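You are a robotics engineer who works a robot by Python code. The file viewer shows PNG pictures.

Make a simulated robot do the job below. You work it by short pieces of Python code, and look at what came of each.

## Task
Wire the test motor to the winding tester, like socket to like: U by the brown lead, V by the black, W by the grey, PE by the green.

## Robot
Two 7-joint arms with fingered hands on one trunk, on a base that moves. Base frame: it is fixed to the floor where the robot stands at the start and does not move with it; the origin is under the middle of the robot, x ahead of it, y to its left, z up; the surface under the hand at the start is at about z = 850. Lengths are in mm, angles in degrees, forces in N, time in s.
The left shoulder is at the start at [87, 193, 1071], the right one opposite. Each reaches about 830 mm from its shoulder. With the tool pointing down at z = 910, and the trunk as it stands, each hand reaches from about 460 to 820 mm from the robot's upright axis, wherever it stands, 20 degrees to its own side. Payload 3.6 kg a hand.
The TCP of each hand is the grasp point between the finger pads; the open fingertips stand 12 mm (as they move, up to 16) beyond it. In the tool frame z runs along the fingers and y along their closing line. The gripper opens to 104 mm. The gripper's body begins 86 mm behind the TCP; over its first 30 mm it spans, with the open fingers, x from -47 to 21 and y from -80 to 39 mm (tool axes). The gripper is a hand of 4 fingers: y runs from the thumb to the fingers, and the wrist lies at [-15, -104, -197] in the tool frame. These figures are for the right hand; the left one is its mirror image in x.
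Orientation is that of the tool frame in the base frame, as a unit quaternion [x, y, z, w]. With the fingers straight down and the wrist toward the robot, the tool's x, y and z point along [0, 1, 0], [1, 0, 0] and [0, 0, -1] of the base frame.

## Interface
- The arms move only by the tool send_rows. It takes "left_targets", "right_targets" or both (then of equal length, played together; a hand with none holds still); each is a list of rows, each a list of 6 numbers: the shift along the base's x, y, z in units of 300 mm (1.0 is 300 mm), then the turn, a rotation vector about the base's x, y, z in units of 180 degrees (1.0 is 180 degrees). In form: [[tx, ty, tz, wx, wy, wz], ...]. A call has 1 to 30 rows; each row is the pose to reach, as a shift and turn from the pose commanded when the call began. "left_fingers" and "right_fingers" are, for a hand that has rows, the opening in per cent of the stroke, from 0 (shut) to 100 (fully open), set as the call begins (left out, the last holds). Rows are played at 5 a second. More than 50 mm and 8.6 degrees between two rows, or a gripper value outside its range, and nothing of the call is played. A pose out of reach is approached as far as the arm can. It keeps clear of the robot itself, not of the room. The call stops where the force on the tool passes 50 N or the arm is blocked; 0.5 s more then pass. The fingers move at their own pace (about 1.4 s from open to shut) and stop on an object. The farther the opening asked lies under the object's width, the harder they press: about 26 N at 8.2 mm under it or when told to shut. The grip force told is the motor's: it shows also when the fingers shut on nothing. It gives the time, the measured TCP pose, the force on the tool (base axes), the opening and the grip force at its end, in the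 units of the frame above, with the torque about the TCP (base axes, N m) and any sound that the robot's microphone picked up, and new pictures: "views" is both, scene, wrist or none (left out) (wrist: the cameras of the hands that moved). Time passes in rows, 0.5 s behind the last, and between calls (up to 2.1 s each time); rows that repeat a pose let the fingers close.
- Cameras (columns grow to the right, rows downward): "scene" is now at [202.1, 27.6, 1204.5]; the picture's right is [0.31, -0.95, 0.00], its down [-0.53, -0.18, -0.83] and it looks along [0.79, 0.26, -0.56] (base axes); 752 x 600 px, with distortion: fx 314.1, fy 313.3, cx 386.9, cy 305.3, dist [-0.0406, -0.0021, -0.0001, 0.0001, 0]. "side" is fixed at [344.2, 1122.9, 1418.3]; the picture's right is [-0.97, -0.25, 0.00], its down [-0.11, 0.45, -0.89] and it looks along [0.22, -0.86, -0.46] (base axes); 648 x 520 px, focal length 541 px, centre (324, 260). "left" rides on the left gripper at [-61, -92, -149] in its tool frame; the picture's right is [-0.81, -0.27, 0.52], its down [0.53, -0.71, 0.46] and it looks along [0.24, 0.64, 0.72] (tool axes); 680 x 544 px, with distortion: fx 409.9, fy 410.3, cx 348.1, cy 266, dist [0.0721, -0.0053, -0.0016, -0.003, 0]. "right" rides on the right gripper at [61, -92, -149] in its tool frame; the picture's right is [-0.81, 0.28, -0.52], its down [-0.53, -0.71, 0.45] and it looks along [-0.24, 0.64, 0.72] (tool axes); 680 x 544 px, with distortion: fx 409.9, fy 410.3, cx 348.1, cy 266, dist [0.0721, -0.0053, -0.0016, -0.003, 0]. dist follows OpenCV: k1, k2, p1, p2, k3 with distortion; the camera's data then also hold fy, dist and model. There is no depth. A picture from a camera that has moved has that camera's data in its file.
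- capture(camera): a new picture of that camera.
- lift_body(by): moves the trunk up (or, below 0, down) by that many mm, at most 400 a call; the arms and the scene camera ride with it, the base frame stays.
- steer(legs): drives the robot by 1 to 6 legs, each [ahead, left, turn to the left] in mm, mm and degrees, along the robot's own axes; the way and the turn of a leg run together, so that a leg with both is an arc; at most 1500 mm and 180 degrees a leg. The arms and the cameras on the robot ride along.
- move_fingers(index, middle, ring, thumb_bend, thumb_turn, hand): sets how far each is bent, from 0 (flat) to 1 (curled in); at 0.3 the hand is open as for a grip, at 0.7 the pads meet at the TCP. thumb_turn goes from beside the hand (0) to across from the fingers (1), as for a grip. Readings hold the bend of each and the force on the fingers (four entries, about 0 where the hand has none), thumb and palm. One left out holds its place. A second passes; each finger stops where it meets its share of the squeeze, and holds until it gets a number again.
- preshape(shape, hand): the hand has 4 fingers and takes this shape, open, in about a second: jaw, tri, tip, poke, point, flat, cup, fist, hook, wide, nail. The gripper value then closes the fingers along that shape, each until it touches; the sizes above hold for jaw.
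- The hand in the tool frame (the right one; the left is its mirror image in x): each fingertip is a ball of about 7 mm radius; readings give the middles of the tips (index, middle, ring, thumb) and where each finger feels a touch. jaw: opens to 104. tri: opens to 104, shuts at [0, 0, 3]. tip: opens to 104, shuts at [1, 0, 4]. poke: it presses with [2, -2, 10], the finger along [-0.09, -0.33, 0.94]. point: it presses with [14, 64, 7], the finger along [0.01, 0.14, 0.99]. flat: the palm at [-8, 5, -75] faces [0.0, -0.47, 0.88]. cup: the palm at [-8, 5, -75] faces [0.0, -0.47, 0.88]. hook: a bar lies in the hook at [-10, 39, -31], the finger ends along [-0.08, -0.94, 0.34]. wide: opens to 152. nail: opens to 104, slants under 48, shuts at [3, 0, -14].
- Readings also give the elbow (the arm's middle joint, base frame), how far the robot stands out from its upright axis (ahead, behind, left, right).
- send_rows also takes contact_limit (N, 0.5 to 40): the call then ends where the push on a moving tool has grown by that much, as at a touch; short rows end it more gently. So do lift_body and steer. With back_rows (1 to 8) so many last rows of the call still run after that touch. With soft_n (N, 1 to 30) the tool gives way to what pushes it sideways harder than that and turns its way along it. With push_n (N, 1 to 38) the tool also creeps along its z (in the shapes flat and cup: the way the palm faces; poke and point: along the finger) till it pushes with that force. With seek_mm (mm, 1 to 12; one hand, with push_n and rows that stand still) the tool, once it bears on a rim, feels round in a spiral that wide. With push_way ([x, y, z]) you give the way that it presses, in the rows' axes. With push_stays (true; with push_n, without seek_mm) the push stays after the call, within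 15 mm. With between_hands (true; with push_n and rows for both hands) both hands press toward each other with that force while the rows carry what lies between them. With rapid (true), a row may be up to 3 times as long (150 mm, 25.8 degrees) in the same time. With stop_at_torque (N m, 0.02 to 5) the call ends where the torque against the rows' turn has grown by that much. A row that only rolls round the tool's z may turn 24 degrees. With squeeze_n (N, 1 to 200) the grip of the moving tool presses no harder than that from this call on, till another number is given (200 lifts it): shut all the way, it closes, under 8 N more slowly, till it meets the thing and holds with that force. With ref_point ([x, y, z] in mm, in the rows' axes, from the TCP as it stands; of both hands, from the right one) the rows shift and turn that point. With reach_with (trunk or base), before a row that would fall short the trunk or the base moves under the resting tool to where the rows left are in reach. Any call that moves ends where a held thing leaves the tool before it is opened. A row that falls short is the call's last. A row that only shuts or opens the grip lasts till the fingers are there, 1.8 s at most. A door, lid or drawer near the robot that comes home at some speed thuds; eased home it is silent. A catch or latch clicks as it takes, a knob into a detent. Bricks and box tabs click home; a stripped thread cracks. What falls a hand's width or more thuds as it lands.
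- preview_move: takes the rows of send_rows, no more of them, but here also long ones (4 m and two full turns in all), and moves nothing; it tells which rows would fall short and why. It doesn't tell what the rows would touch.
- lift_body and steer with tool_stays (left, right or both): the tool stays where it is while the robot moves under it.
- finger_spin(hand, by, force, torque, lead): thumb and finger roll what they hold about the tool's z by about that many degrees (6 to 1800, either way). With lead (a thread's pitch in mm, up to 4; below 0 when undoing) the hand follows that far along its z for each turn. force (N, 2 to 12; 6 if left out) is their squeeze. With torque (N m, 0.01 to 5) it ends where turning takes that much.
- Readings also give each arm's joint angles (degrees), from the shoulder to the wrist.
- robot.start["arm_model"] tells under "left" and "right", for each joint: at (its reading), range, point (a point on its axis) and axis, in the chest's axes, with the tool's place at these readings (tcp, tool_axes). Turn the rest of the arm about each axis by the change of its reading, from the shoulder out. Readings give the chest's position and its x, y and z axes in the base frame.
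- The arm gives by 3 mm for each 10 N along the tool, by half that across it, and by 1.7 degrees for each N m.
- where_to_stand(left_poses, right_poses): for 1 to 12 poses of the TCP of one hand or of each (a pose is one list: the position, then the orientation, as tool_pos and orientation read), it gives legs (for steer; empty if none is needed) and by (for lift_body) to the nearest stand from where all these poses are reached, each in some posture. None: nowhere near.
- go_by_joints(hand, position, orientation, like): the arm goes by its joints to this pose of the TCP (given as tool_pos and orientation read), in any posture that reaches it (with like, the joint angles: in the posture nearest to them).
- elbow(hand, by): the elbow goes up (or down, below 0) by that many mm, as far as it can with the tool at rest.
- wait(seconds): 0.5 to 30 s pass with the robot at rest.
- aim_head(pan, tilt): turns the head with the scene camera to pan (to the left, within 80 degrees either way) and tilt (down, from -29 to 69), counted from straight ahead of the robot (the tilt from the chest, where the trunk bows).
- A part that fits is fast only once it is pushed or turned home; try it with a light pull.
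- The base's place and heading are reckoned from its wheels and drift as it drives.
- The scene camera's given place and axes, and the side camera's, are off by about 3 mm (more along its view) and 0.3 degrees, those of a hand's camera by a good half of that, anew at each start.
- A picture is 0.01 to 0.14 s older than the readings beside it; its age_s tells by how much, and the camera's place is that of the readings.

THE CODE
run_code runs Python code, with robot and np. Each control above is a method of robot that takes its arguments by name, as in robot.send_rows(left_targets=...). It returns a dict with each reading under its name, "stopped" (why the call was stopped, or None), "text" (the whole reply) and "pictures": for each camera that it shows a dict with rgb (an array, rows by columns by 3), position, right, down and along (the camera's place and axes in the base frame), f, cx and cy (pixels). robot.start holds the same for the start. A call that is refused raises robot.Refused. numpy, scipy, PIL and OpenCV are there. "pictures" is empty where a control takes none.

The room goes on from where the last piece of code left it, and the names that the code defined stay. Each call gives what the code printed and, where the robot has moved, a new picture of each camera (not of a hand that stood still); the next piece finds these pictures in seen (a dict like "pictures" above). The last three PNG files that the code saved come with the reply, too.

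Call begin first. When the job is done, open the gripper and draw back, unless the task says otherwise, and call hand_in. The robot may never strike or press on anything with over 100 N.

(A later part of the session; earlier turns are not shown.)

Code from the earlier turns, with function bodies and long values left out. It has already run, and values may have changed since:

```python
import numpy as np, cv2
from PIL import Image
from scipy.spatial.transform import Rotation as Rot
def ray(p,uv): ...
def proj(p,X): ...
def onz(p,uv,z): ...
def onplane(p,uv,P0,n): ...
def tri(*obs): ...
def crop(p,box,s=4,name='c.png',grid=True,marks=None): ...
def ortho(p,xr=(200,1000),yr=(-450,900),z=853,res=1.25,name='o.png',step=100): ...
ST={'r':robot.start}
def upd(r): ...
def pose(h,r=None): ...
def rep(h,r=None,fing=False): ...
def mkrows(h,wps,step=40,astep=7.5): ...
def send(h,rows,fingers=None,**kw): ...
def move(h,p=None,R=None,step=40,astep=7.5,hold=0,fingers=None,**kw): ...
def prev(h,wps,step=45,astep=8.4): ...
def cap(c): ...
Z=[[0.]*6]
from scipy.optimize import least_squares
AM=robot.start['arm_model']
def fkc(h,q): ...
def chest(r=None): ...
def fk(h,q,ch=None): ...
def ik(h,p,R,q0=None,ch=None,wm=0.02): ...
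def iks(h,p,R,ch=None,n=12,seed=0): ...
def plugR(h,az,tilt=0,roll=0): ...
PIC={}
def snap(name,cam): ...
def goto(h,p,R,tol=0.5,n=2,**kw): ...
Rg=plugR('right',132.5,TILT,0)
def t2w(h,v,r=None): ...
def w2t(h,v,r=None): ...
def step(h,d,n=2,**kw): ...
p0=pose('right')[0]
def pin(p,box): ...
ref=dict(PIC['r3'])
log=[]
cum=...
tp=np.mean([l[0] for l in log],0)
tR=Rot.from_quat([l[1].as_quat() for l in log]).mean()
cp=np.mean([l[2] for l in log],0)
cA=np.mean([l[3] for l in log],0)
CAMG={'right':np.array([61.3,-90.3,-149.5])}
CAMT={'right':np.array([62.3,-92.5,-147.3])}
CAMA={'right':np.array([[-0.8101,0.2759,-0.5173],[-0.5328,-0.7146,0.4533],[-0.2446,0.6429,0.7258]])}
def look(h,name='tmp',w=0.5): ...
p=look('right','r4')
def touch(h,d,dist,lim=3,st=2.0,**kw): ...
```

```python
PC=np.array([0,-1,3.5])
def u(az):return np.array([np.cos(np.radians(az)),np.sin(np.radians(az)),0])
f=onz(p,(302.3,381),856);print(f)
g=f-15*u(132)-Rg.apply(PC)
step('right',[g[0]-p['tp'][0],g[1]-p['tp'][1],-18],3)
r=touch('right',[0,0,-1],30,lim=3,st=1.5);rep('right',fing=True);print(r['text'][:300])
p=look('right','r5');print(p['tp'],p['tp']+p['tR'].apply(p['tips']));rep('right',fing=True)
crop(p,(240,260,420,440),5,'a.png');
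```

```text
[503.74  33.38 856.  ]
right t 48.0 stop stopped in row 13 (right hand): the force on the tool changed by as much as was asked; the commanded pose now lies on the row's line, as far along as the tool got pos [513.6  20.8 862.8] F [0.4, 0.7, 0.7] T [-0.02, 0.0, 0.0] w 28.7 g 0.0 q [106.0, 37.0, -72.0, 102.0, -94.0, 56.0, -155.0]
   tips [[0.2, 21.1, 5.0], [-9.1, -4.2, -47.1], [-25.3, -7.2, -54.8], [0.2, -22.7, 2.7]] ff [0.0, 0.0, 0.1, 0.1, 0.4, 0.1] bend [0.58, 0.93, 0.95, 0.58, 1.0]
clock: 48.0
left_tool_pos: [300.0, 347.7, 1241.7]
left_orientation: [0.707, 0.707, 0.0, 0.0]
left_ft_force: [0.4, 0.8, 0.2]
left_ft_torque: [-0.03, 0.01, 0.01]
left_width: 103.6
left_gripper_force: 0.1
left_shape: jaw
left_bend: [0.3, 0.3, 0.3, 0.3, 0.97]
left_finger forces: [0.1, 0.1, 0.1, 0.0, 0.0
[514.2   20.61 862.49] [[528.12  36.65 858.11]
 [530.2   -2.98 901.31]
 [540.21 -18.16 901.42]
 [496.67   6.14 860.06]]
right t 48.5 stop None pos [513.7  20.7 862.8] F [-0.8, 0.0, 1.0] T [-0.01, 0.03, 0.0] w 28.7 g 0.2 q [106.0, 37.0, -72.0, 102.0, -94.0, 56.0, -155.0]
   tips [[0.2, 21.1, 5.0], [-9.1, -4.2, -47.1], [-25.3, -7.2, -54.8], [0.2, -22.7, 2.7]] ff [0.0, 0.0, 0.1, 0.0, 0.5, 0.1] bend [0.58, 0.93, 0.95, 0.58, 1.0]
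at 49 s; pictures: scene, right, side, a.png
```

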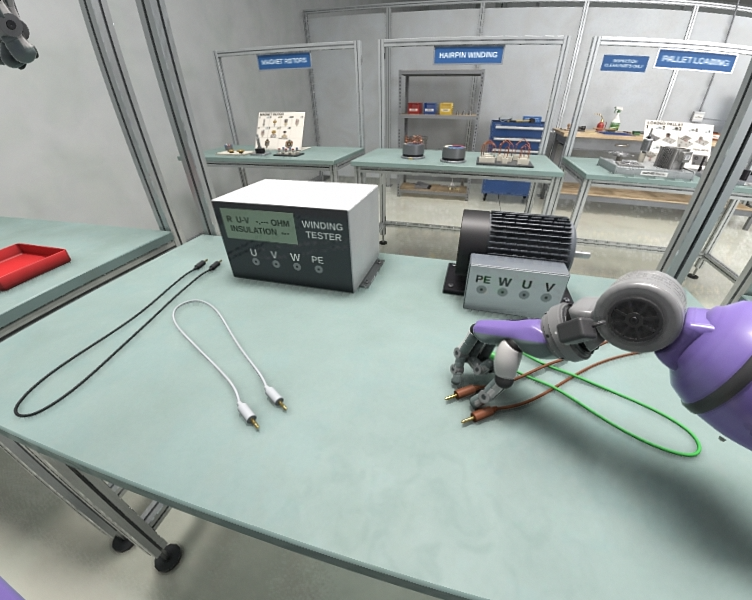

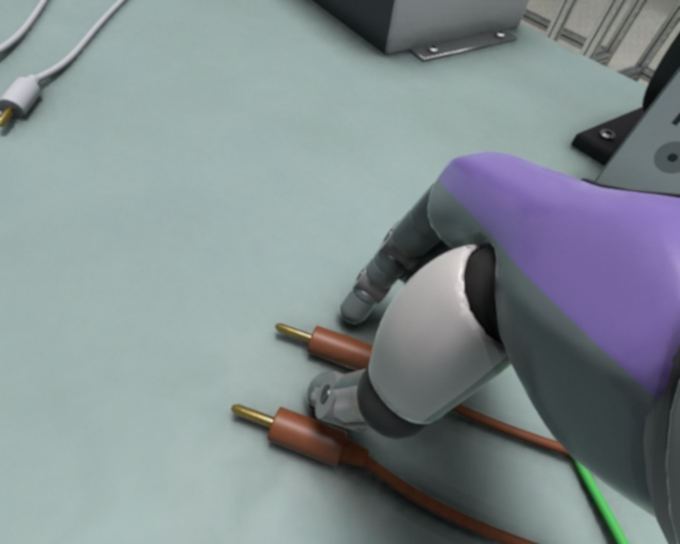

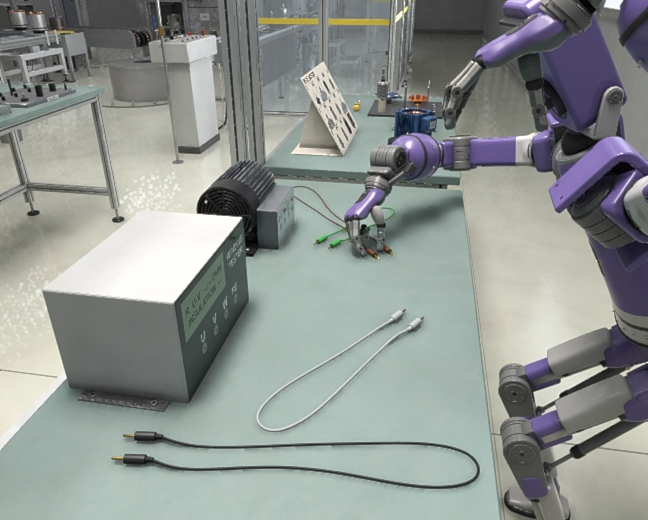

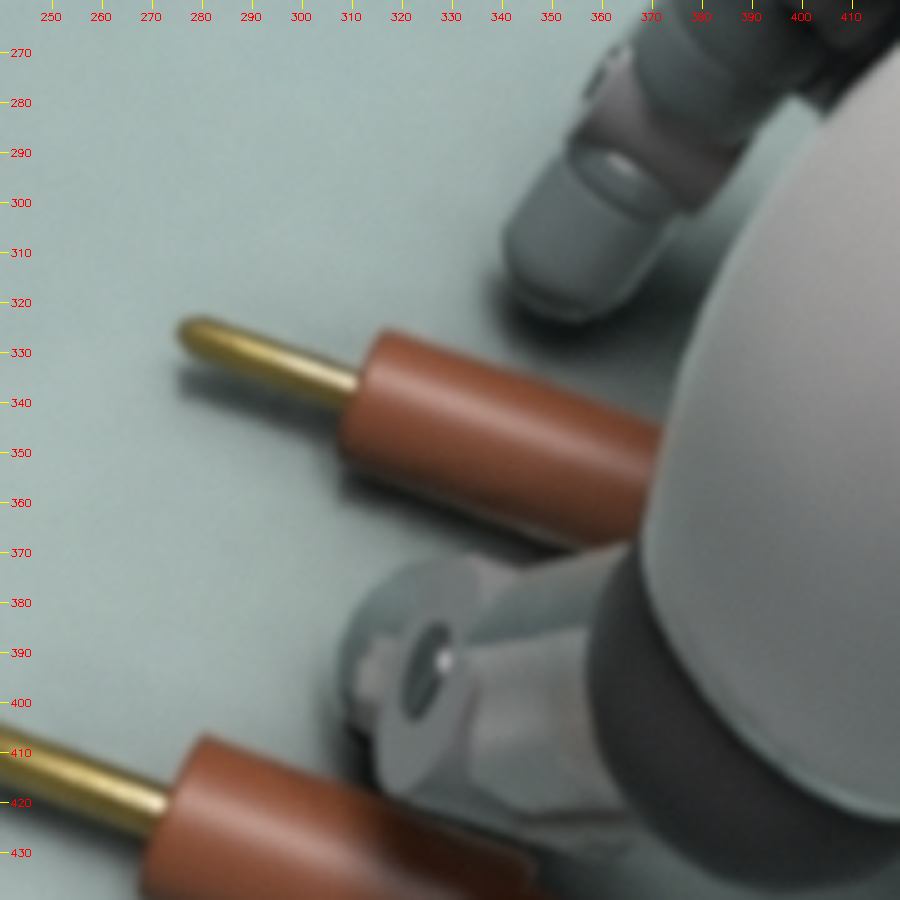

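```python
print([l for l in ST['r']['text'].split('\n') if 'touch' in l], [k for k in ST['r'] if 'right' in k])
for z in(856,858):print(onz(p,(275,325.5),z),onz(p,(311.5,337),z))
step('right',[0,0,2],3,fingers=21)
r=touch('right',[0,0,-1],10,lim=4,st=1);rep('right',fing=True);print([l for l in ST['r']['text'].split('\n') if 'touch' in l])
p=look('right','r6');print(p['tp'],p['tp']+p['tR'].apply(p['tips']));rep('right',fing=True)
crop(p,(240,260,420,440),5,'a.png');
```

```text
['right_touch: [-, -, -, [-5.6, -24.4, 11.4]]'] ['right_tool_pos', 'right_orientation', 'right_ft_force', 'right_mean force', 'right_ft_torque', 'right_width', 'right_gripper_force', 'right_shape', 'right_bend', 'right_finger forces', 'right_fingertips', 'right_touch', 'right_joint angles', 'right_elbow']
[491.29  46.4  856.  ] [503.43  33.45 856.  ]
[490.79  45.28 858.  ] [502.79  32.49 858.  ]
right t 51.3 stop stopped in row 6 (right hand): the force on the tool changed by as much as was asked; the commanded pose now lies on the row's line, as far along as the tool got pos [513.9  21.9 863.2] F [0.2, -0.4, 1.5] T [-0.02, 0.03, 0.04] w 23.7 g 0.0 q [106.0, 37.0, -72.0, 102.0, -94.0, 57.0, -155.0]
   tips [[0.1, 16.5, 4.6], [-9.1, -4.2, -47.1], [-25.3, -7.2, -54.8], [-0.5, -19.4, 2.8]] ff [0.1, 0.1, 0.0, 0.0, 0.9, 0.0] bend [0.62, 0.93, 0.95, 0.61, 1.0]
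['right_touch: [-, -, -, [-6.2, -20.1, 11.0]]']
[514.    21.66 863.19] [[526.14  35.35 859.67]
 [530.    -1.93 902.01]
 [540.01 -17.11 902.12]
 [500.06  10.23 859.57]]
right t 51.8 stop None pos [513.6  21.8 863.4] F [0.9, -0.7, 1.8] T [-0.03, 0.02, 0.01] w 18.9 g 0.1 q [106.0, 37.0, -72.0, 102.0, -94.0, 57.0, -155.0]
   tips [[0.1, 18.2, 4.0], [-9.1, -4.2, -47.1], [-25.3, -7.2, -54.8], [-0.5, -18.0, 3.7]] ff [0.1, 0.0, 0.0, 0.1, 1.7, 0.0] bend [0.6, 0.93, 0.95, 0.63, 1.0]
at 52 s; pictures: scene, right, side, a.png
```

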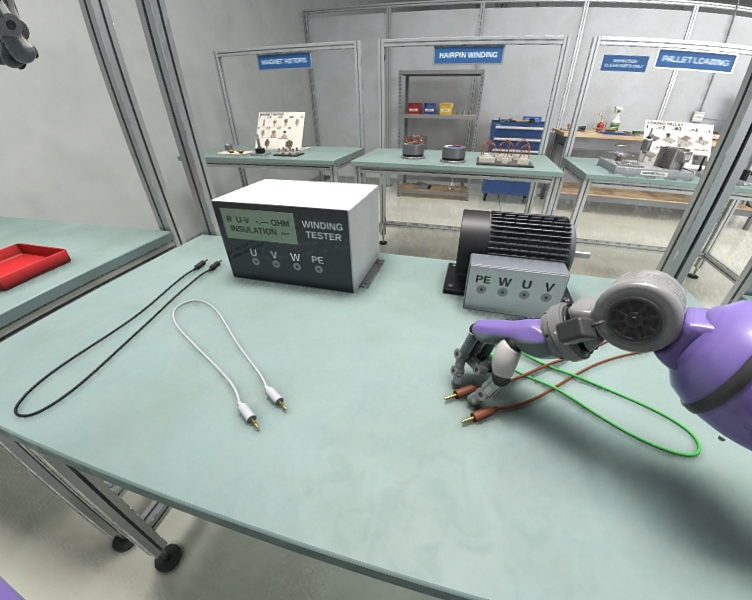

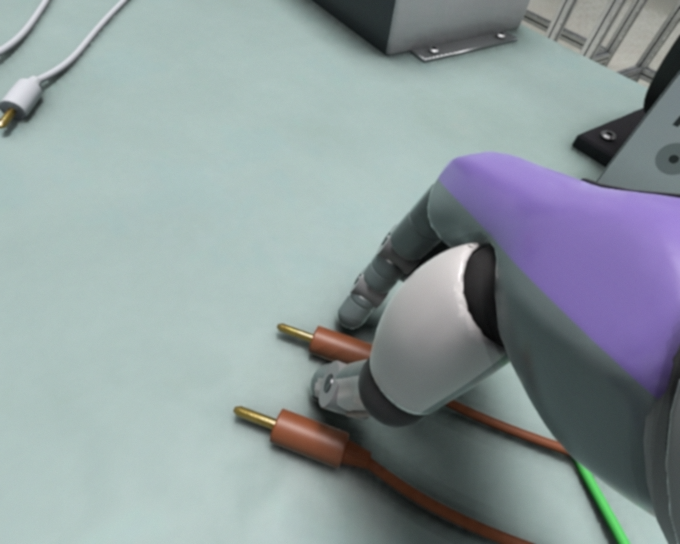

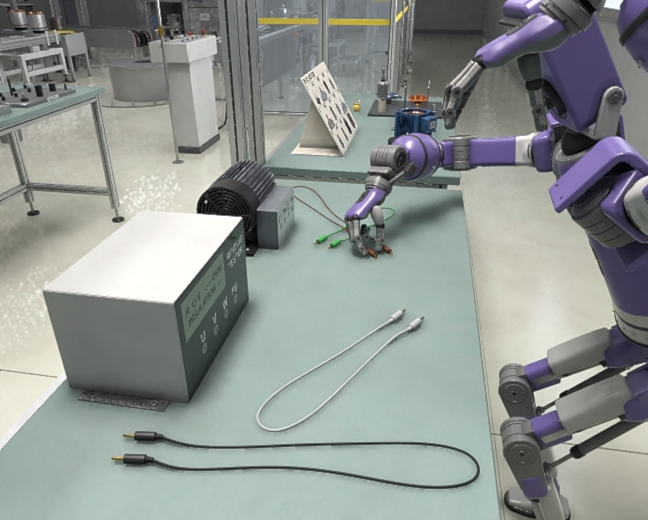

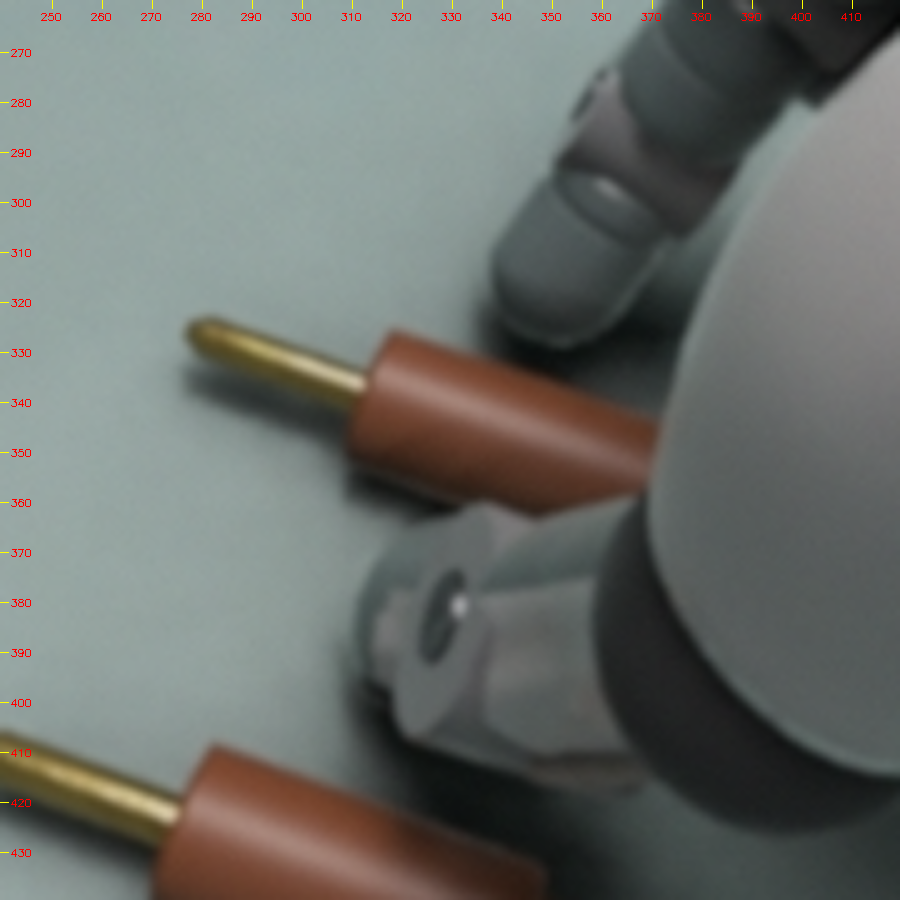

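```python
def turn(h,rv,d=(0,0,0),ref=None,n=None,hold=2,**kw):
    rv=np.array(rv,float);d=np.array(d,float)
    n=n or max(1,int(np.ceil(max(np.linalg.norm(rv)/6,np.linalg.norm(d)/30))))
    rows=[[float(v) for v in np.r_[d*i/n/300,rv*i/n/180]] for i in range(1,n+1)]
    if ref is not None: kw['ref_point']=[float(v) for v in ref]
    return send(h,rows+[rows[-1]]*hold,**kw)
def tch(h):return ST['r'].get(h+'_touch')
turn('right',5*u(132.5),[0,0,2.5],ref=pose('right')[1].apply(PC))
r=touch('right',[0,0,-1],10,lim=4,st=1);rep('right',fing=True);print(tch('right'))
r=send('right',Z*8,fingers=0);rep('right',fing=True);print(tch('right'))
p=look('right','r7');print(p['tp'],p['tp']+p['tR'].apply(p['tips']))
turn('right',[0,0,0],[0,0,25],n=5);p2=look('right','r8');rep('right',fing=True);print(tch('right'))
Image.fromarray(np.hstack([crop(x,(260,280,400,420),5,None) for x in(p,p2)])).save('a.png')
```

```text
right t 53.9 stop stopped in row 4 (right hand): the force on the tool changed by as much as was asked; the commanded pose now lies on the row's line, as far along as the tool got pos [516.6  21.  862.8] F [0.4, 0.0, 0.3] T [-0.01, -0.03, 0.0] w 23.6 g 0.0 q [108.0, 34.0, -73.0, 98.0, -92.0, 62.0, -154.0]
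   tips [[0.1, 18.2, 4.0], [-9.1, -4.2, -47.1], [-25.3, -7.2, -54.8], [0.1, -18.9, 2.3]] ff [0.3, 0.0, 0.1, 0.1, 0.0, 0.0] bend [0.62, 0.93, 0.95, 0.61, 1.0]
[[-5.0, 18.2, 11.4], None, None, None]
right t 56.5 stop None pos [514.   24.1 868.5] F [-0.6, 1.3, 7.6] T [0.02, -0.01, 0.01] w 5.0 g 25.7 q [108.0, 34.0, -72.0, 98.0, -92.0, 62.0, -154.0]
   tips [[1.7, 3.7, 2.1], [-8.1, -2.5, -57.9], [-25.5, -3.3, -64.9], [-0.2, -5.3, 0.6]] ff [20.6, 0.1, 0.0, 0.1, 20.7, 0.0] bend [0.71, 1.0, 1.0, 0.68, 1.0]
[[-2.9, 4.7, 8.3], None, None, [-3.5, -5.8, 6.7]]
[514.46  23.44 868.54] [[516.19  28.91 867.04]
 [537.23   1.   917.55]
 [549.32 -13.33 916.56]
 [510.54  20.92 867.63]]
right t 58.7 stop None pos [516.   22.6 874.7] F [-0.1, 0.1, 0.0] T [0.04, 0.02, 0.0] w 0.0 g 25.5 q [109.0, 34.0, -72.0, 98.0, -91.0, 63.0, -154.0]
   tips [[5.7, -13.3, -3.5], [-9.1, -1.9, -52.4], [-25.8, -6.2, -60.8], [-5.8, 6.5, -3.1]] ff [0.0, 0.0, 0.0, 0.0, 0.0, 0.0] bend [0.76, 0.96, 0.99, 0.74, 1.0]
None
at 59 s; pictures: scene, right, side, a.png
```

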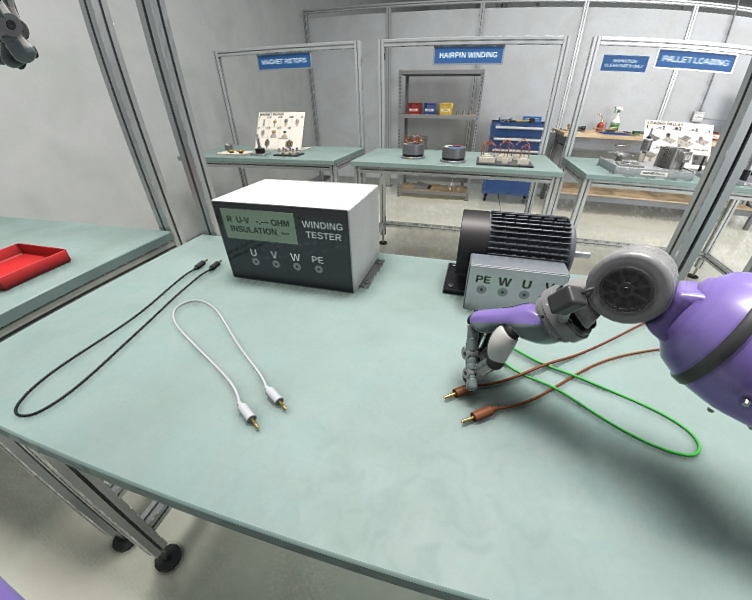

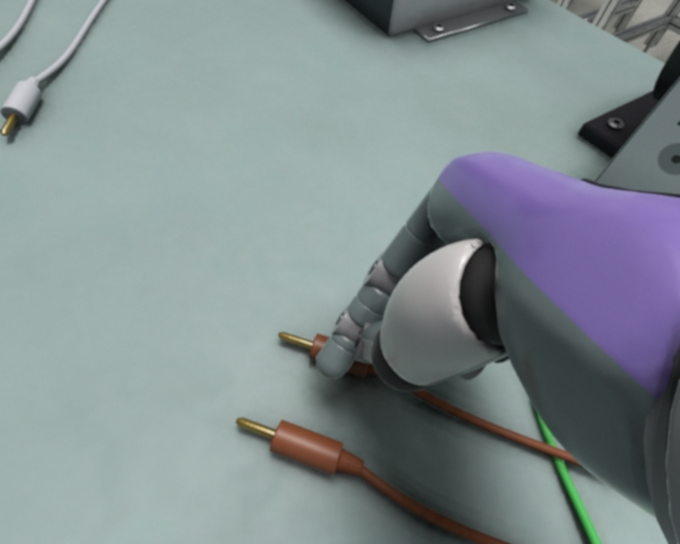

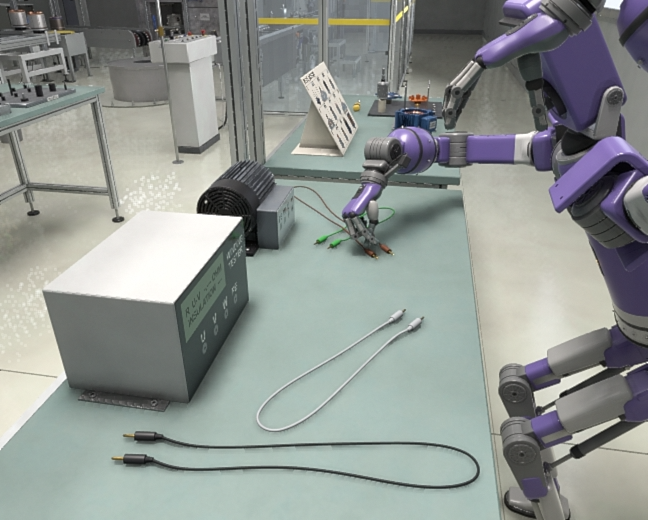

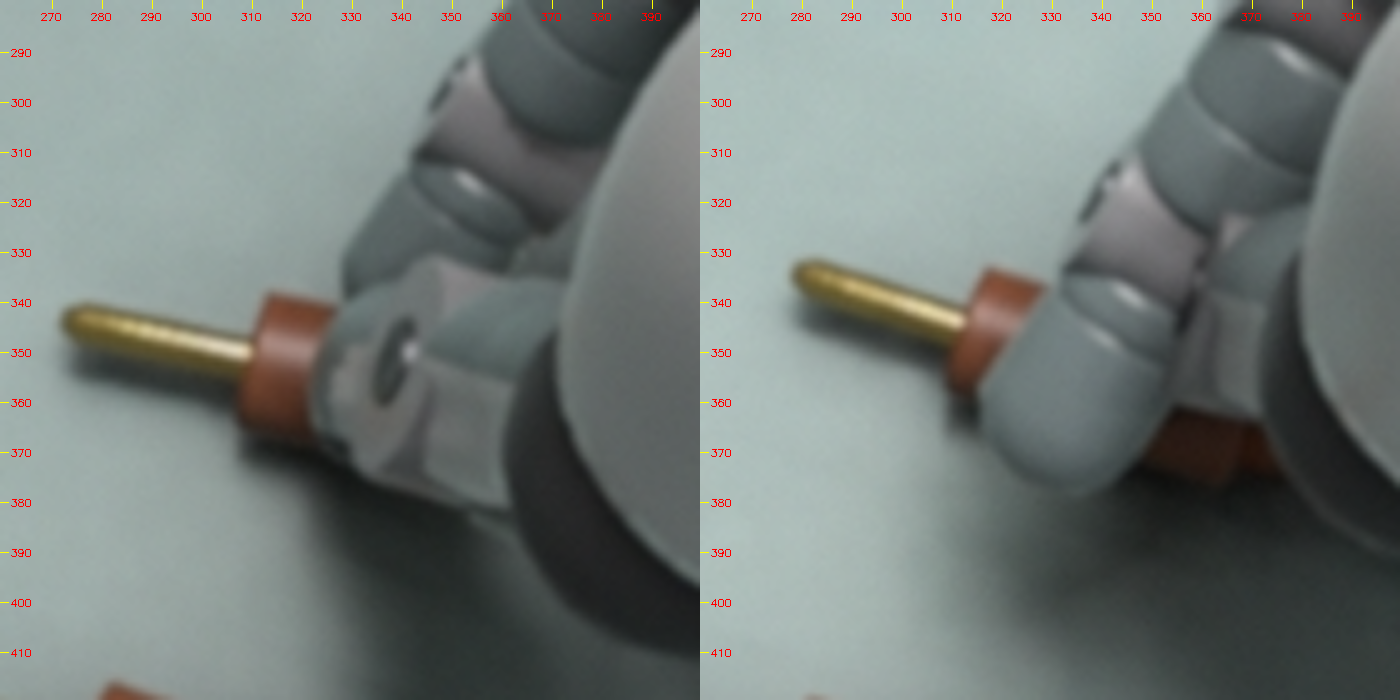

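```python
turn('right',[0,0,0],[0,0,40],n=3,fingers=30)
move('right',[500,-30,1000],plugR('right',90,0,0),hold=2);rep('right')
pl=robot.start['pictures']['left'];tpL,tRL=pose('left',robot.start)
CAMG['left']=tRL.inv().apply(pl['position']-tpL);CAMA['left']=tRL.inv().apply([pl['right'],pl['down'],pl['along']]);print(CAMG['left'],CAMA['left'].round(4).tolist())
def camposes(h,target,campos,uv,rolls=range(0,360,20)):
    A=CAMA[h];v=A[2]+A[0]*(uv[0]-348)/410+A[1]*(uv[1]-266)/410;v/=np.linalg.norm(v)
    w=np.array(target,float)-campos;w/=np.linalg.norm(w)
    R0=Rot.align_vectors([w],[v])[0];out=[]
    for a in rolls:
        R=Rot.from_rotvec(w*np.radians(a))*R0
        out.append((a,np.array(campos)-R.apply(CAMG[h]),R))
    return out
for a,p,R in camposes('left',[500,-30,1000],np.array([500,190,1005.]),(540,220)):
    q,e,m=ik('left',p,R)
    pts=fk('left',q)[2]
    print(a,p.round(),'wrist',pts[5].round(),'elb',pts[3].round(),q.round(),round(e,1),round(m))
```

```text
right t 61.8 stop None pos [500.3 -31.1 999.3] F [0.2, -0.6, -0.2] T [-0.01, 0.03, 0.01] w 30.8 g 0.0 q [135.0, 30.0, -77.0, 117.0, -111.0, 99.0, -98.0]
[ -61.9  -91.8 -148.9] [[-0.8112, -0.274, 0.5166], [0.5318, -0.713, 0.457], [0.2432, 0.6455, 0.7241]]
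0 [ 588.   28. 1027.] wrist [ 558.  249. 1043.] elb [317. 327. 905.] [ 83.  28. -23.  87. 120. -61. -75.] 0.1 44
20 [ 574.   28. 1056.] wrist [ 542.  249. 1061.] elb [316. 313. 893.] [ 81.  24. -16.  92. 117. -65. -89.] 0.0 47
40 [ 551.   27. 1078.] wrist [ 521.  249. 1072.] elb [308. 324. 891.] [  80.   26.  -16.   98.  121.  -64. -106.] 0.1 43
60 [ 522.   27. 1091.] wrist [ 497.  249. 1075.] elb [303. 292. 865.] [  75.   19.   -6.  104.  115.  -73. -118.] 0.0 40
80 [ 490.   27. 1093.] wrist [ 474.  249. 1070.] elb [290. 286. 850.] [  71.   18.   -3.  110.  115.  -77. -136.] 0.0 34
100 [ 459.   27. 1084.] wrist [ 453.  249. 1057.] elb [ 258.  443. 1147.] [-26. 123.  50. 115.  32.  53. -59.] 0.0 24
120 [ 433.   27. 1065.] wrist [ 439.  249. 1038.] elb [239. 431. 935.] [ 76.  53. -35. 118. 147. -54. 157.] 0.0 15
140 [ 416.   28. 1038.] wrist [ 432.  250. 1015.] elb [225. 415. 897.] [ 66.  48. -26. 119. 135. -61. 142.] 0.0 25
160 [ 408.   29. 1007.] wrist [433. 250. 991.] elb [216. 413. 889.] [ 63.  47. -27. 118. 131. -63. 121.] 0.0 26
180 [412.  29. 975.] wrist [442. 251. 969.] elb [211. 383. 854.] [ 58.  39. -20. 115. 120. -71. 104.] 0.0 29
200 [426.  30. 947.] wrist [458. 251. 952.] elb [223. 406. 885.] [ 64.  46. -33. 110. 124. -63.  76.] 0.1 34
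220 [449.  31. 925.] wrist [479. 252. 940.] elb [233. 387. 872.] [ 65.  41. -31. 104. 119. -65.  57.] 0.0 40
240 [478.  31. 912.] wrist [503. 252. 937.] elb [245. 350. 850.] [ 64.  32. -23.  97. 110. -71.  39.] 0.0 44
260 [510.  31. 910.] wrist [526. 252. 943.] elb [264. 336. 854.] [ 68.  29. -22.  91. 108. -70.  19.] 0.0 45
280 [541.  31. 919.] wrist [547. 251. 955.] elb [282. 321. 861.] [ 72.  26. -21.  86. 107. -69.  -1.] 0.0 46
300 [567.  30. 938.] wrist [561. 251. 974.] elb [298. 310. 870.] [ 75.  24. -19.  83. 107. -69. -20.] 0.0 46
320 [584.  30. 965.] wrist [569. 250. 997.] elb [310. 301. 878.] [ 78.  22. -17.  82. 108. -69. -38.] 0.0 45
340 [592.  29. 996.] wrist [ 568.  250. 1021.] elb [316. 319. 896.] [ 82.  26. -22.  84. 116. -63. -57.] 0.0 48
at 62 s; pictures: scene, right, side
```

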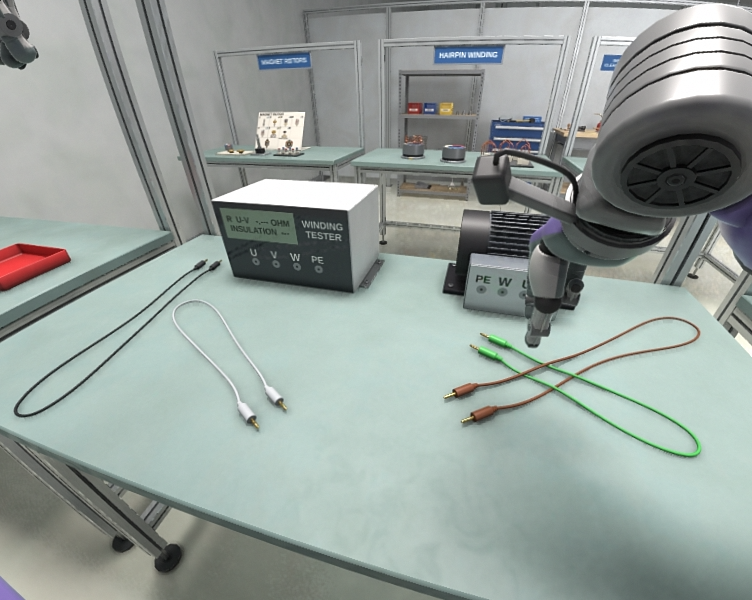

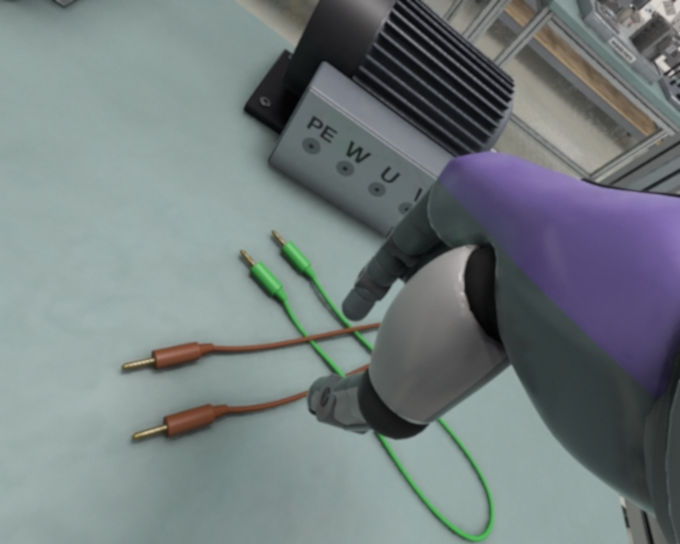

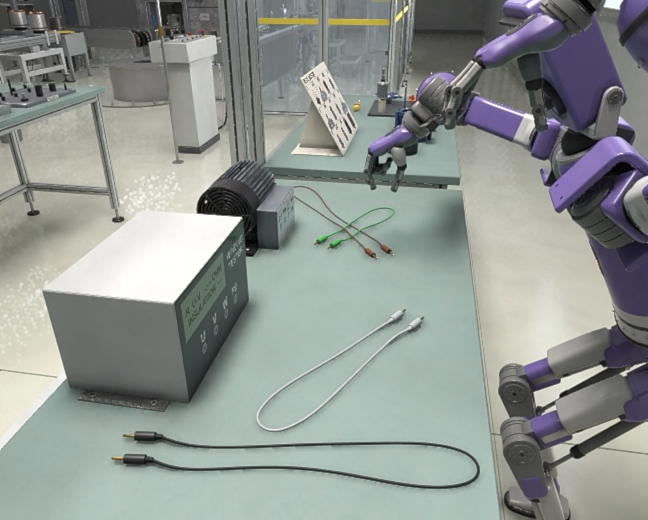

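```python
def ike(h,p,R,ez=1120,q0=None,ch=None,we=0.01):
    rg=np.array(AM[h]['range']);mid=rg.mean(1);half=(rg[:,1]-rg[:,0])/2
    q0=np.array(ST['r'][h+'_joint angles'] if q0 is None else q0,float);Rm=R.as_matrix()
    def f(q):
        pp,RR,pts=fk(h,q,ch)
        return np.r_[pp-p,Rot.from_matrix(RR@Rm.T).as_rotvec()*300,2*((q-mid)/half)**5,we*min(0,pts[3,2]-ez)]
    s=least_squares(f,np.clip(q0,rg[:,0]+.1,rg[:,1]-.1),bounds=(rg[:,0],rg[:,1]),max_nfev=80)
    return s.x,np.linalg.norm(s.fun[:6]),np.min(np.minimum(s.x-rg[:,0],rg[:,1]-s.x))
for a,p,R in camposes('left',[500,-30,1060],np.array([500,190,1065.]),(540,220),range(-100,81,20)):
  for q0 in (None,[130,40,-90,100,150,-50,0],[130,40,-90,100,-30,50,0]):
    q,e,m=ike('left',p,R,q0=q0,we=0.03)
    pts=fk('left',q)[2]
    print(a,p.round(),'wrist',pts[5].round(),'elb',pts[3].round(),q.round(),round(e,1),round(m))
```

```text
-100 [510.  31. 970.] wrist [ 526.  252. 1003.] elb [ 296.  424. 1035.] [115.  53. -89.  95. 164. -42.  -7.] 0.1 0
-100 [510.  31. 970.] wrist [ 526.  252. 1003.] elb [ 296.  424. 1035.] [115.  53. -89.  95. 164. -42.  -7.] 0.1 0
-100 [510.  31. 970.] wrist [ 526.  252. 1003.] elb [289. 416. 983.] [  98.   50.  -65.   95.  -36.   47. -172.] 0.2 0
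-80 [541.  31. 979.] wrist [ 547.  251. 1015.] elb [ 307.  413. 1032.] [114.  50. -85.  90. 164. -42. -25.] 0.1 0
-80 [541.  31. 979.] wrist [ 547.  251. 1015.] elb [ 307.  413. 1032.] [114.  50. -85.  90. 164. -42. -25.] 0.1 0
-80 [541.  31. 979.] wrist [ 547.  251. 1015.] elb [ 322.  390. 1133.] [ 144.   43. -130.   90. -149.  -45.  -59.] 0.0 15
-60 [567.  30. 998.] wrist [ 561.  251. 1035.] elb [ 315.  404. 1032.] [114.  48. -80.  86. 164. -43. -43.] 0.1 0
-60 [567.  30. 998.] wrist [ 561.  251. 1035.] elb [ 315.  404. 1032.] [114.  48. -80.  86. 164. -43. -43.] 0.1 0
-60 [567.  30. 998.] wrist [ 561.  251. 1035.] elb [ 322.  396. 1110.] [ 137.   45. -116.   86.   21.   43.  111.] 0.0 31
-40 [ 584.   30. 1025.] wrist [ 569.  250. 1057.] elb [ 321.  398. 1033.] [114.  46. -76.  84. 164. -43. -60.] 0.1 0
-40 [ 584.   30. 1025.] wrist [ 569.  250. 1057.] elb [ 321.  398. 1033.] [114.  46. -76.  84. 164. -43. -60.] 0.1 0
-40 [ 584.   30. 1025.] wrist [ 568.  250. 1057.] elb [ 323.  394. 1111.] [ 137.   45. -112.   84.   21.   44.   94.] 0.0 33
-20 [ 592.   29. 1056.] wrist [ 568.  250. 1081.] elb [ 322.  396. 1035.] [114.  46. -71.  84. 164. -44. -77.] 0.1 0
-20 [ 592.   29. 1056.] wrist [ 568.  250. 1081.] elb [ 322.  396. 1035.] [114.  46. -71.  84. 164. -44. -77.] 0.1 0
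-20 [ 592.   29. 1056.] wrist [ 567.  250. 1081.] elb [ 320.  397. 1113.] [ 137.   46. -107.   84.   21.   44.   78.] 0.0 33
0 [ 588.   28. 1087.] wrist [ 558.  249. 1104.] elb [ 320.  399. 1035.] [113.  46. -67.  87. 164. -44. -94.] 0.1 0
0 [ 588.   28. 1087.] wrist [ 558.  249. 1104.] elb [ 320.  399. 1035.] [113.  46. -67.  87. 164. -44. -94.] 0.1 0
0 [ 588.   28. 1087.] wrist [ 558.  249. 1104.] elb [ 314.  404. 1114.] [ 137.   48. -103.   87.   20.   44.   61.] 0.0 33
20 [ 574.   28. 1116.] wrist [ 542.  249. 1121.] elb [ 315.  405. 1034.] [ 112.   47.  -62.   91.  164.  -44. -111.] 0.1 0
20 [ 574.   28. 1116.] wrist [ 542.  249. 1121.] elb [ 315.  405. 1034.] [ 112.   47.  -62.   91.  164.  -44. -111.] 0.1 0
20 [ 574.   28. 1116.] wrist [ 542.  249. 1121.] elb [ 304.  414. 1115.] [137.  50. -99.  91.  19.  45.  43.] 0.0 33
40 [ 551.   27. 1138.] wrist [ 521.  249. 1132.] elb [ 306.  413. 1030.] [ 110.   49.  -58.   97.  164.  -44. -128.] 0.1 0
40 [ 551.   27. 1138.] wrist [ 521.  249. 1132.] elb [ 306.  413. 1030.] [ 110.   49.  -58.   97.  164.  -44. -128.] 0.1 0
40 [ 551.   27. 1138.] wrist [ 521.  249. 1132.] elb [ 292.  425. 1115.] [138.  53. -97.  97.  19.  45.  25.] 0.0 32
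60 [ 522.   27. 1151.] wrist [ 497.  249. 1135.] elb [ 294.  423. 1024.] [ 107.   52.  -55.  103.  164.  -45. -146.] 0.1 0
60 [ 522.   27. 1151.] wrist [ 497.  249. 1135.] elb [ 294.  423. 1024.] [ 107.   52.  -55.  103.  164.  -45. -146.] 0.1 0
60 [ 522.   27. 1151.] wrist [ 497.  249. 1135.] elb [ 278.  437. 1114.] [138.  57. -97. 103.  19.  46.   6.] 0.0 32
80 [ 490.   27. 1153.] wrist [ 474.  249. 1130.] elb [ 281.  433. 1019.] [ 104.   55.  -53.  109.  164.  -46. -165.] 0.1 0
80 [ 490.   27. 1153.] wrist [ 474.  249. 1130.] elb [ 281.  433. 1019.] [ 104.   55.  -53.  109.  164.  -46. -165.] 0.1 0
80 [ 490.   27. 1153.] wrist [ 474.  249. 1130.] elb [ 264.  448. 1113.] [139.  60. -98. 109.  18.  46. -14.] 0.0 31
at 62 s; pictures: none, as the robot has not moved
```

```python
move('right',[500,-30,1060],plugR('right',90,0,0),hold=2)
r=upd(robot.preshape(shape='fist',hand='left'))
a,pL,RL=camposes('left',[500,-30,1060],np.array([500,200,1065.]),(540,220),[0])[0]
def gj(h,p,R,like):
    return upd(robot.go_by_joints(hand=h,position=[float(v) for v in p],orientation=[float(v) for v in R.as_quat()],like=[float(v) for v in like]))
q,e,m=ike('left',pL+[0,150,60],RL,q0=[137,48,-103,87,20,44,61],we=0.03);print(q,e,m)
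r=gj('left',pL+[0,150,60],RL,q);rep('left');print(r['left_elbow'])
```

```text
[139.47  57.31 -95.36  69.28   7.49  69.02  78.94] 0.0020040864828449424 30.53031025464884
left t 68.4 stop None pos [ 588.5  189.9 1148.3] F [0.3, -0.8, -0.1] T [0.02, -0.01, -0.02] w 0.2 g 0.0 q [-14.0, 133.0, 32.0, 69.0, 43.0, 78.0, 59.0]
[272.8, 409.1, 1200.6]
at 68 s; pictures: scene, right, left, side
```

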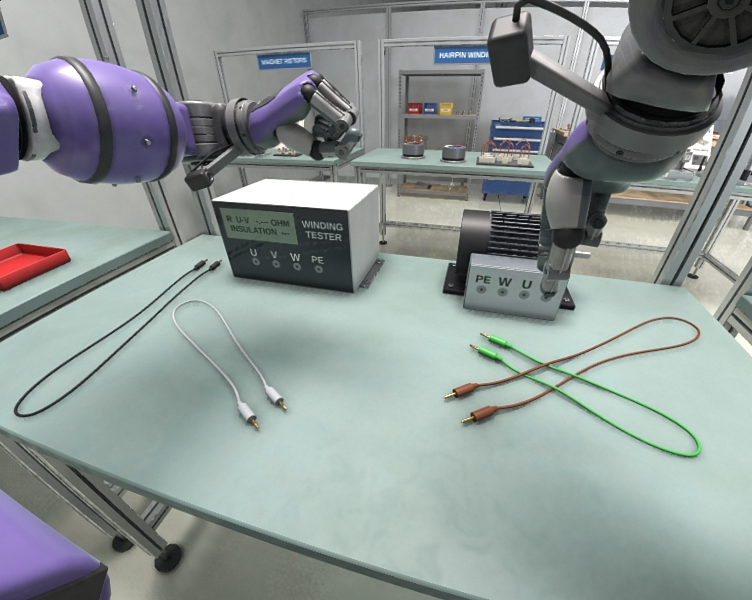

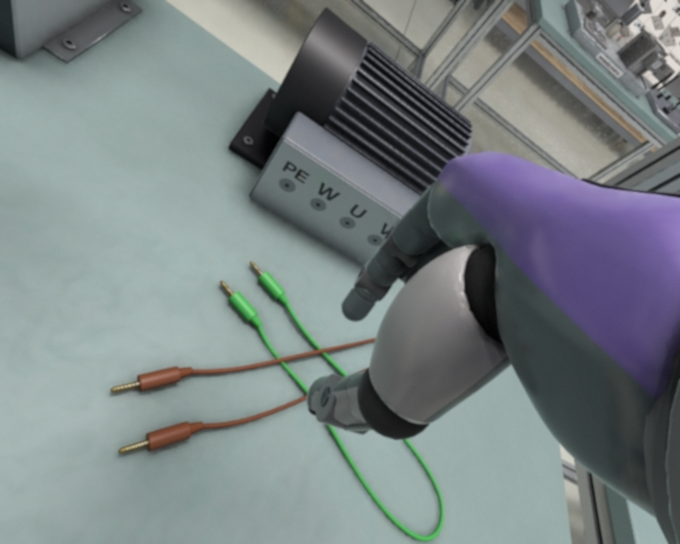

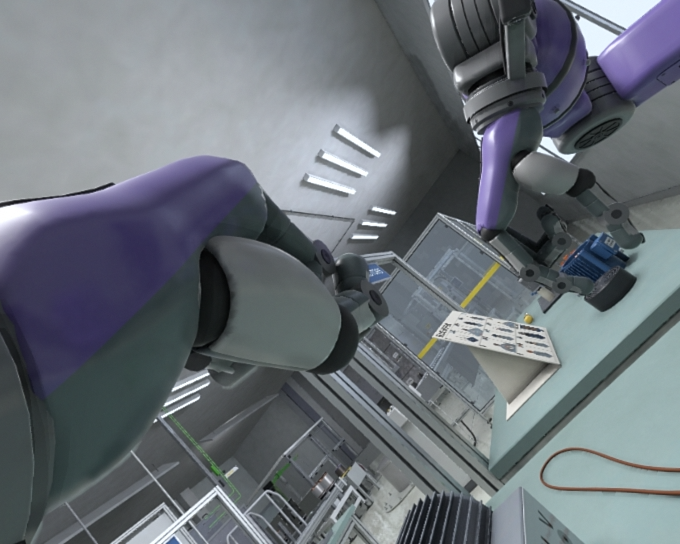

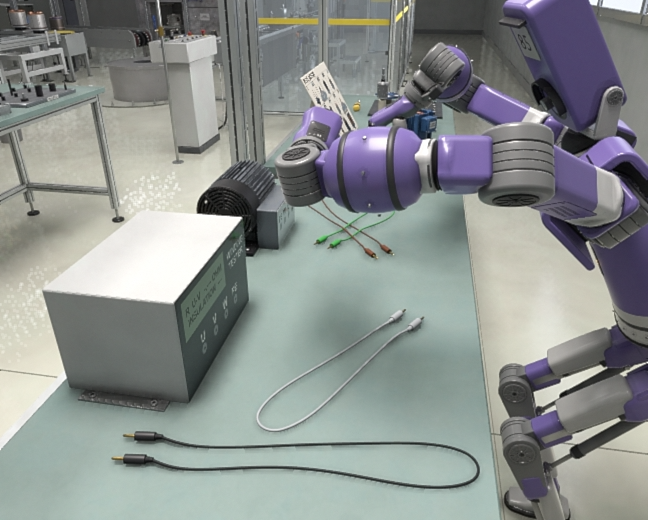

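```python
move('left',pL+[0,15,-10],RL,hold=2);rep('left');print(ST['r']['left_elbow'])
def sideview(p,h='right',yr=(-50,50),zr=(-55,25),res=0.2,x=0):
    tp,R=pose(h);ys=np.arange(*yr,res);zs=np.arange(*zr,res);Y,Zz=np.meshgrid(ys,zs)
    W=tp+R.apply(np.stack([np.full(Y.size,x),Y.ravel(),Zz.ravel()],1));uv=proj(p,W).reshape(*Y.shape,2).astype('f4')
    im=cv2.remap(np.ascontiguousarray(p['rgb']),uv[...,0],uv[...,1],cv2.INTER_CUBIC)
    for t in ST['r'][h+'_fingertips']:
        cv2.drawMarker(im,(int((t[1]-yr[0])/res),int((t[2]-zr[0])/res)),(255,0,0),cv2.MARKER_CROSS,9,1)
    cv2.drawMarker(im,(int(-yr[0]/res),int(-zr[0]/res)),(255,255,0),cv2.MARKER_CROSS,15,1)
    return im
ims=[]
for sh,w in [('nail',25),('nail',12),('nail',4),('tip',12),('tri',12),('jaw',12)]:
    if sh!=ST['r']['right_shape']:upd(robot.preshape(shape=sh,hand='right'))
    send('right',Z*8,fingers=w);upd(robot.wait(seconds=0.6));rep('right',fing=True)
    p=snap('sh_%s%d'%(sh,w),'left');im=sideview(p);cv2.putText(im,sh+str(w),(5,20),0,0.7,(255,255,0),2);ims.append(im)
Image.fromarray(np.vstack([np.hstack(ims[:3]),np.hstack(ims[3:])])).save('a.png')
```

```text
left t 69.8 stop None pos [ 585.9   52.3 1077.4] F [0.1, -0.4, -0.4] T [0.06, 0.01, -0.03] w 0.2 g 0.1 q [-24.0, 138.0, 43.0, 86.0, 48.0, 57.0, 42.0]
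[302.7, 384.3, 1182.8]
right t 74.5 stop None pos [ 501.2  -30.1 1060.4] F [0.3, -0.4, -0.3] T [-0.01, 0.0, -0.03] w 26.5 g 0.1 q [142.0, 28.0, -74.0, 110.0, -104.0, 102.0, -102.0]
   tips [[2.3, 20.6, -14.4], [-9.5, -4.0, -47.1], [-25.8, -7.4, -55.2], [2.0, -21.2, -14.8]] ff [0.1, 0.0, 0.0, 0.0, 0.0, 0.0] bend [0.71, 0.93, 0.95, 0.5, 1.0]
right t 77.5 stop None pos [ 501.2  -30.1 1060.4] F [0.2, 0.4, -0.4] T [-0.04, 0.05, -0.02] w 11.8 g 0.1 q [142.0, 28.0, -74.0, 110.0, -104.0, 102.0, -102.0]
   tips [[3.1, 13.7, -12.7], [-9.5, -4.0, -47.1], [-25.8, -7.4, -55.2], [2.3, -15.1, -15.2]] ff [0.0, 0.0, 0.1, 0.0, 0.0, 0.1] bend [0.73, 0.93, 0.95, 0.5, 1.0]
right t 80.3 stop None pos [ 501.2  -30.1 1060.4] F [0.0, 0.0, 0.1] T [0.02, 0.0, 0.0] w 3.5 g 0.1 q [142.0, 28.0, -74.0, 110.0, -104.0, 102.0, -102.0]
   tips [[2.9, 9.9, -12.5], [-9.5, -4.0, -47.1], [-25.8, -7.4, -55.2], [2.6, -10.3, -14.5]] ff [0.0, 0.0, 0.1, 0.1, 0.0, 0.0] bend [0.74, 0.93, 0.95, 0.5, 1.0]
right t 85.1 stop None pos [ 501.2  -30.1 1060.4] F [-0.1, -0.1, -0.3] T [0.0, -0.02, -0.01] w 12.1 g 0.1 q [142.0, 28.0, -74.0, 110.0, -104.0, 102.0, -102.0]
   tips [[1.2, 12.7, 3.8], [-9.5, -4.0, -47.1], [-25.8, -7.4, -55.2], [0.6, -15.0, 2.8]] ff [0.0, 0.1, 0.0, 0.1, 0.0, 0.0] bend [0.64, 0.93, 0.95, 0.65, 1.0]
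right t 89.9 stop None pos [ 501.2  -30.1 1060.4] F [-0.4, 0.5, 0.5] T [0.01, 0.06, 0.01] w 12.2 g 0.1 q [142.0, 28.0, -74.0, 110.0, -104.0, 102.0, -102.0]
   tips [[8.9, 13.2, 4.1], [-9.0, 14.6, 3.8], [-24.8, -6.7, -56.8], [-0.3, -13.7, 3.1]] ff [0.0, 0.0, 0.1, 0.0, 0.0, 0.0] bend [0.65, 0.65, 0.95, 0.65, 1.0]
right t 95.0 stop None pos [ 501.2  -30.2 1060.4] F [-0.5, 0.6, 0.2] T [-0.01, 0.01, 0.06] w 11.6 g 0.0 q [142.0, 28.0, -74.0, 110.0, -104.0, 102.0, -102.0]
   tips [[6.5, 12.5, 4.3], [-11.0, 12.5, 4.3], [-26.4, 13.6, -0.4], [0.1, -14.4, 2.8]] ff [0.1, 0.0, 0.0, 0.1, 0.0, 0.1] bend [0.65, 0.65, 0.65, 0.65, 1.0]
at 95 s; pictures: scene, right, left, side, a.png
```

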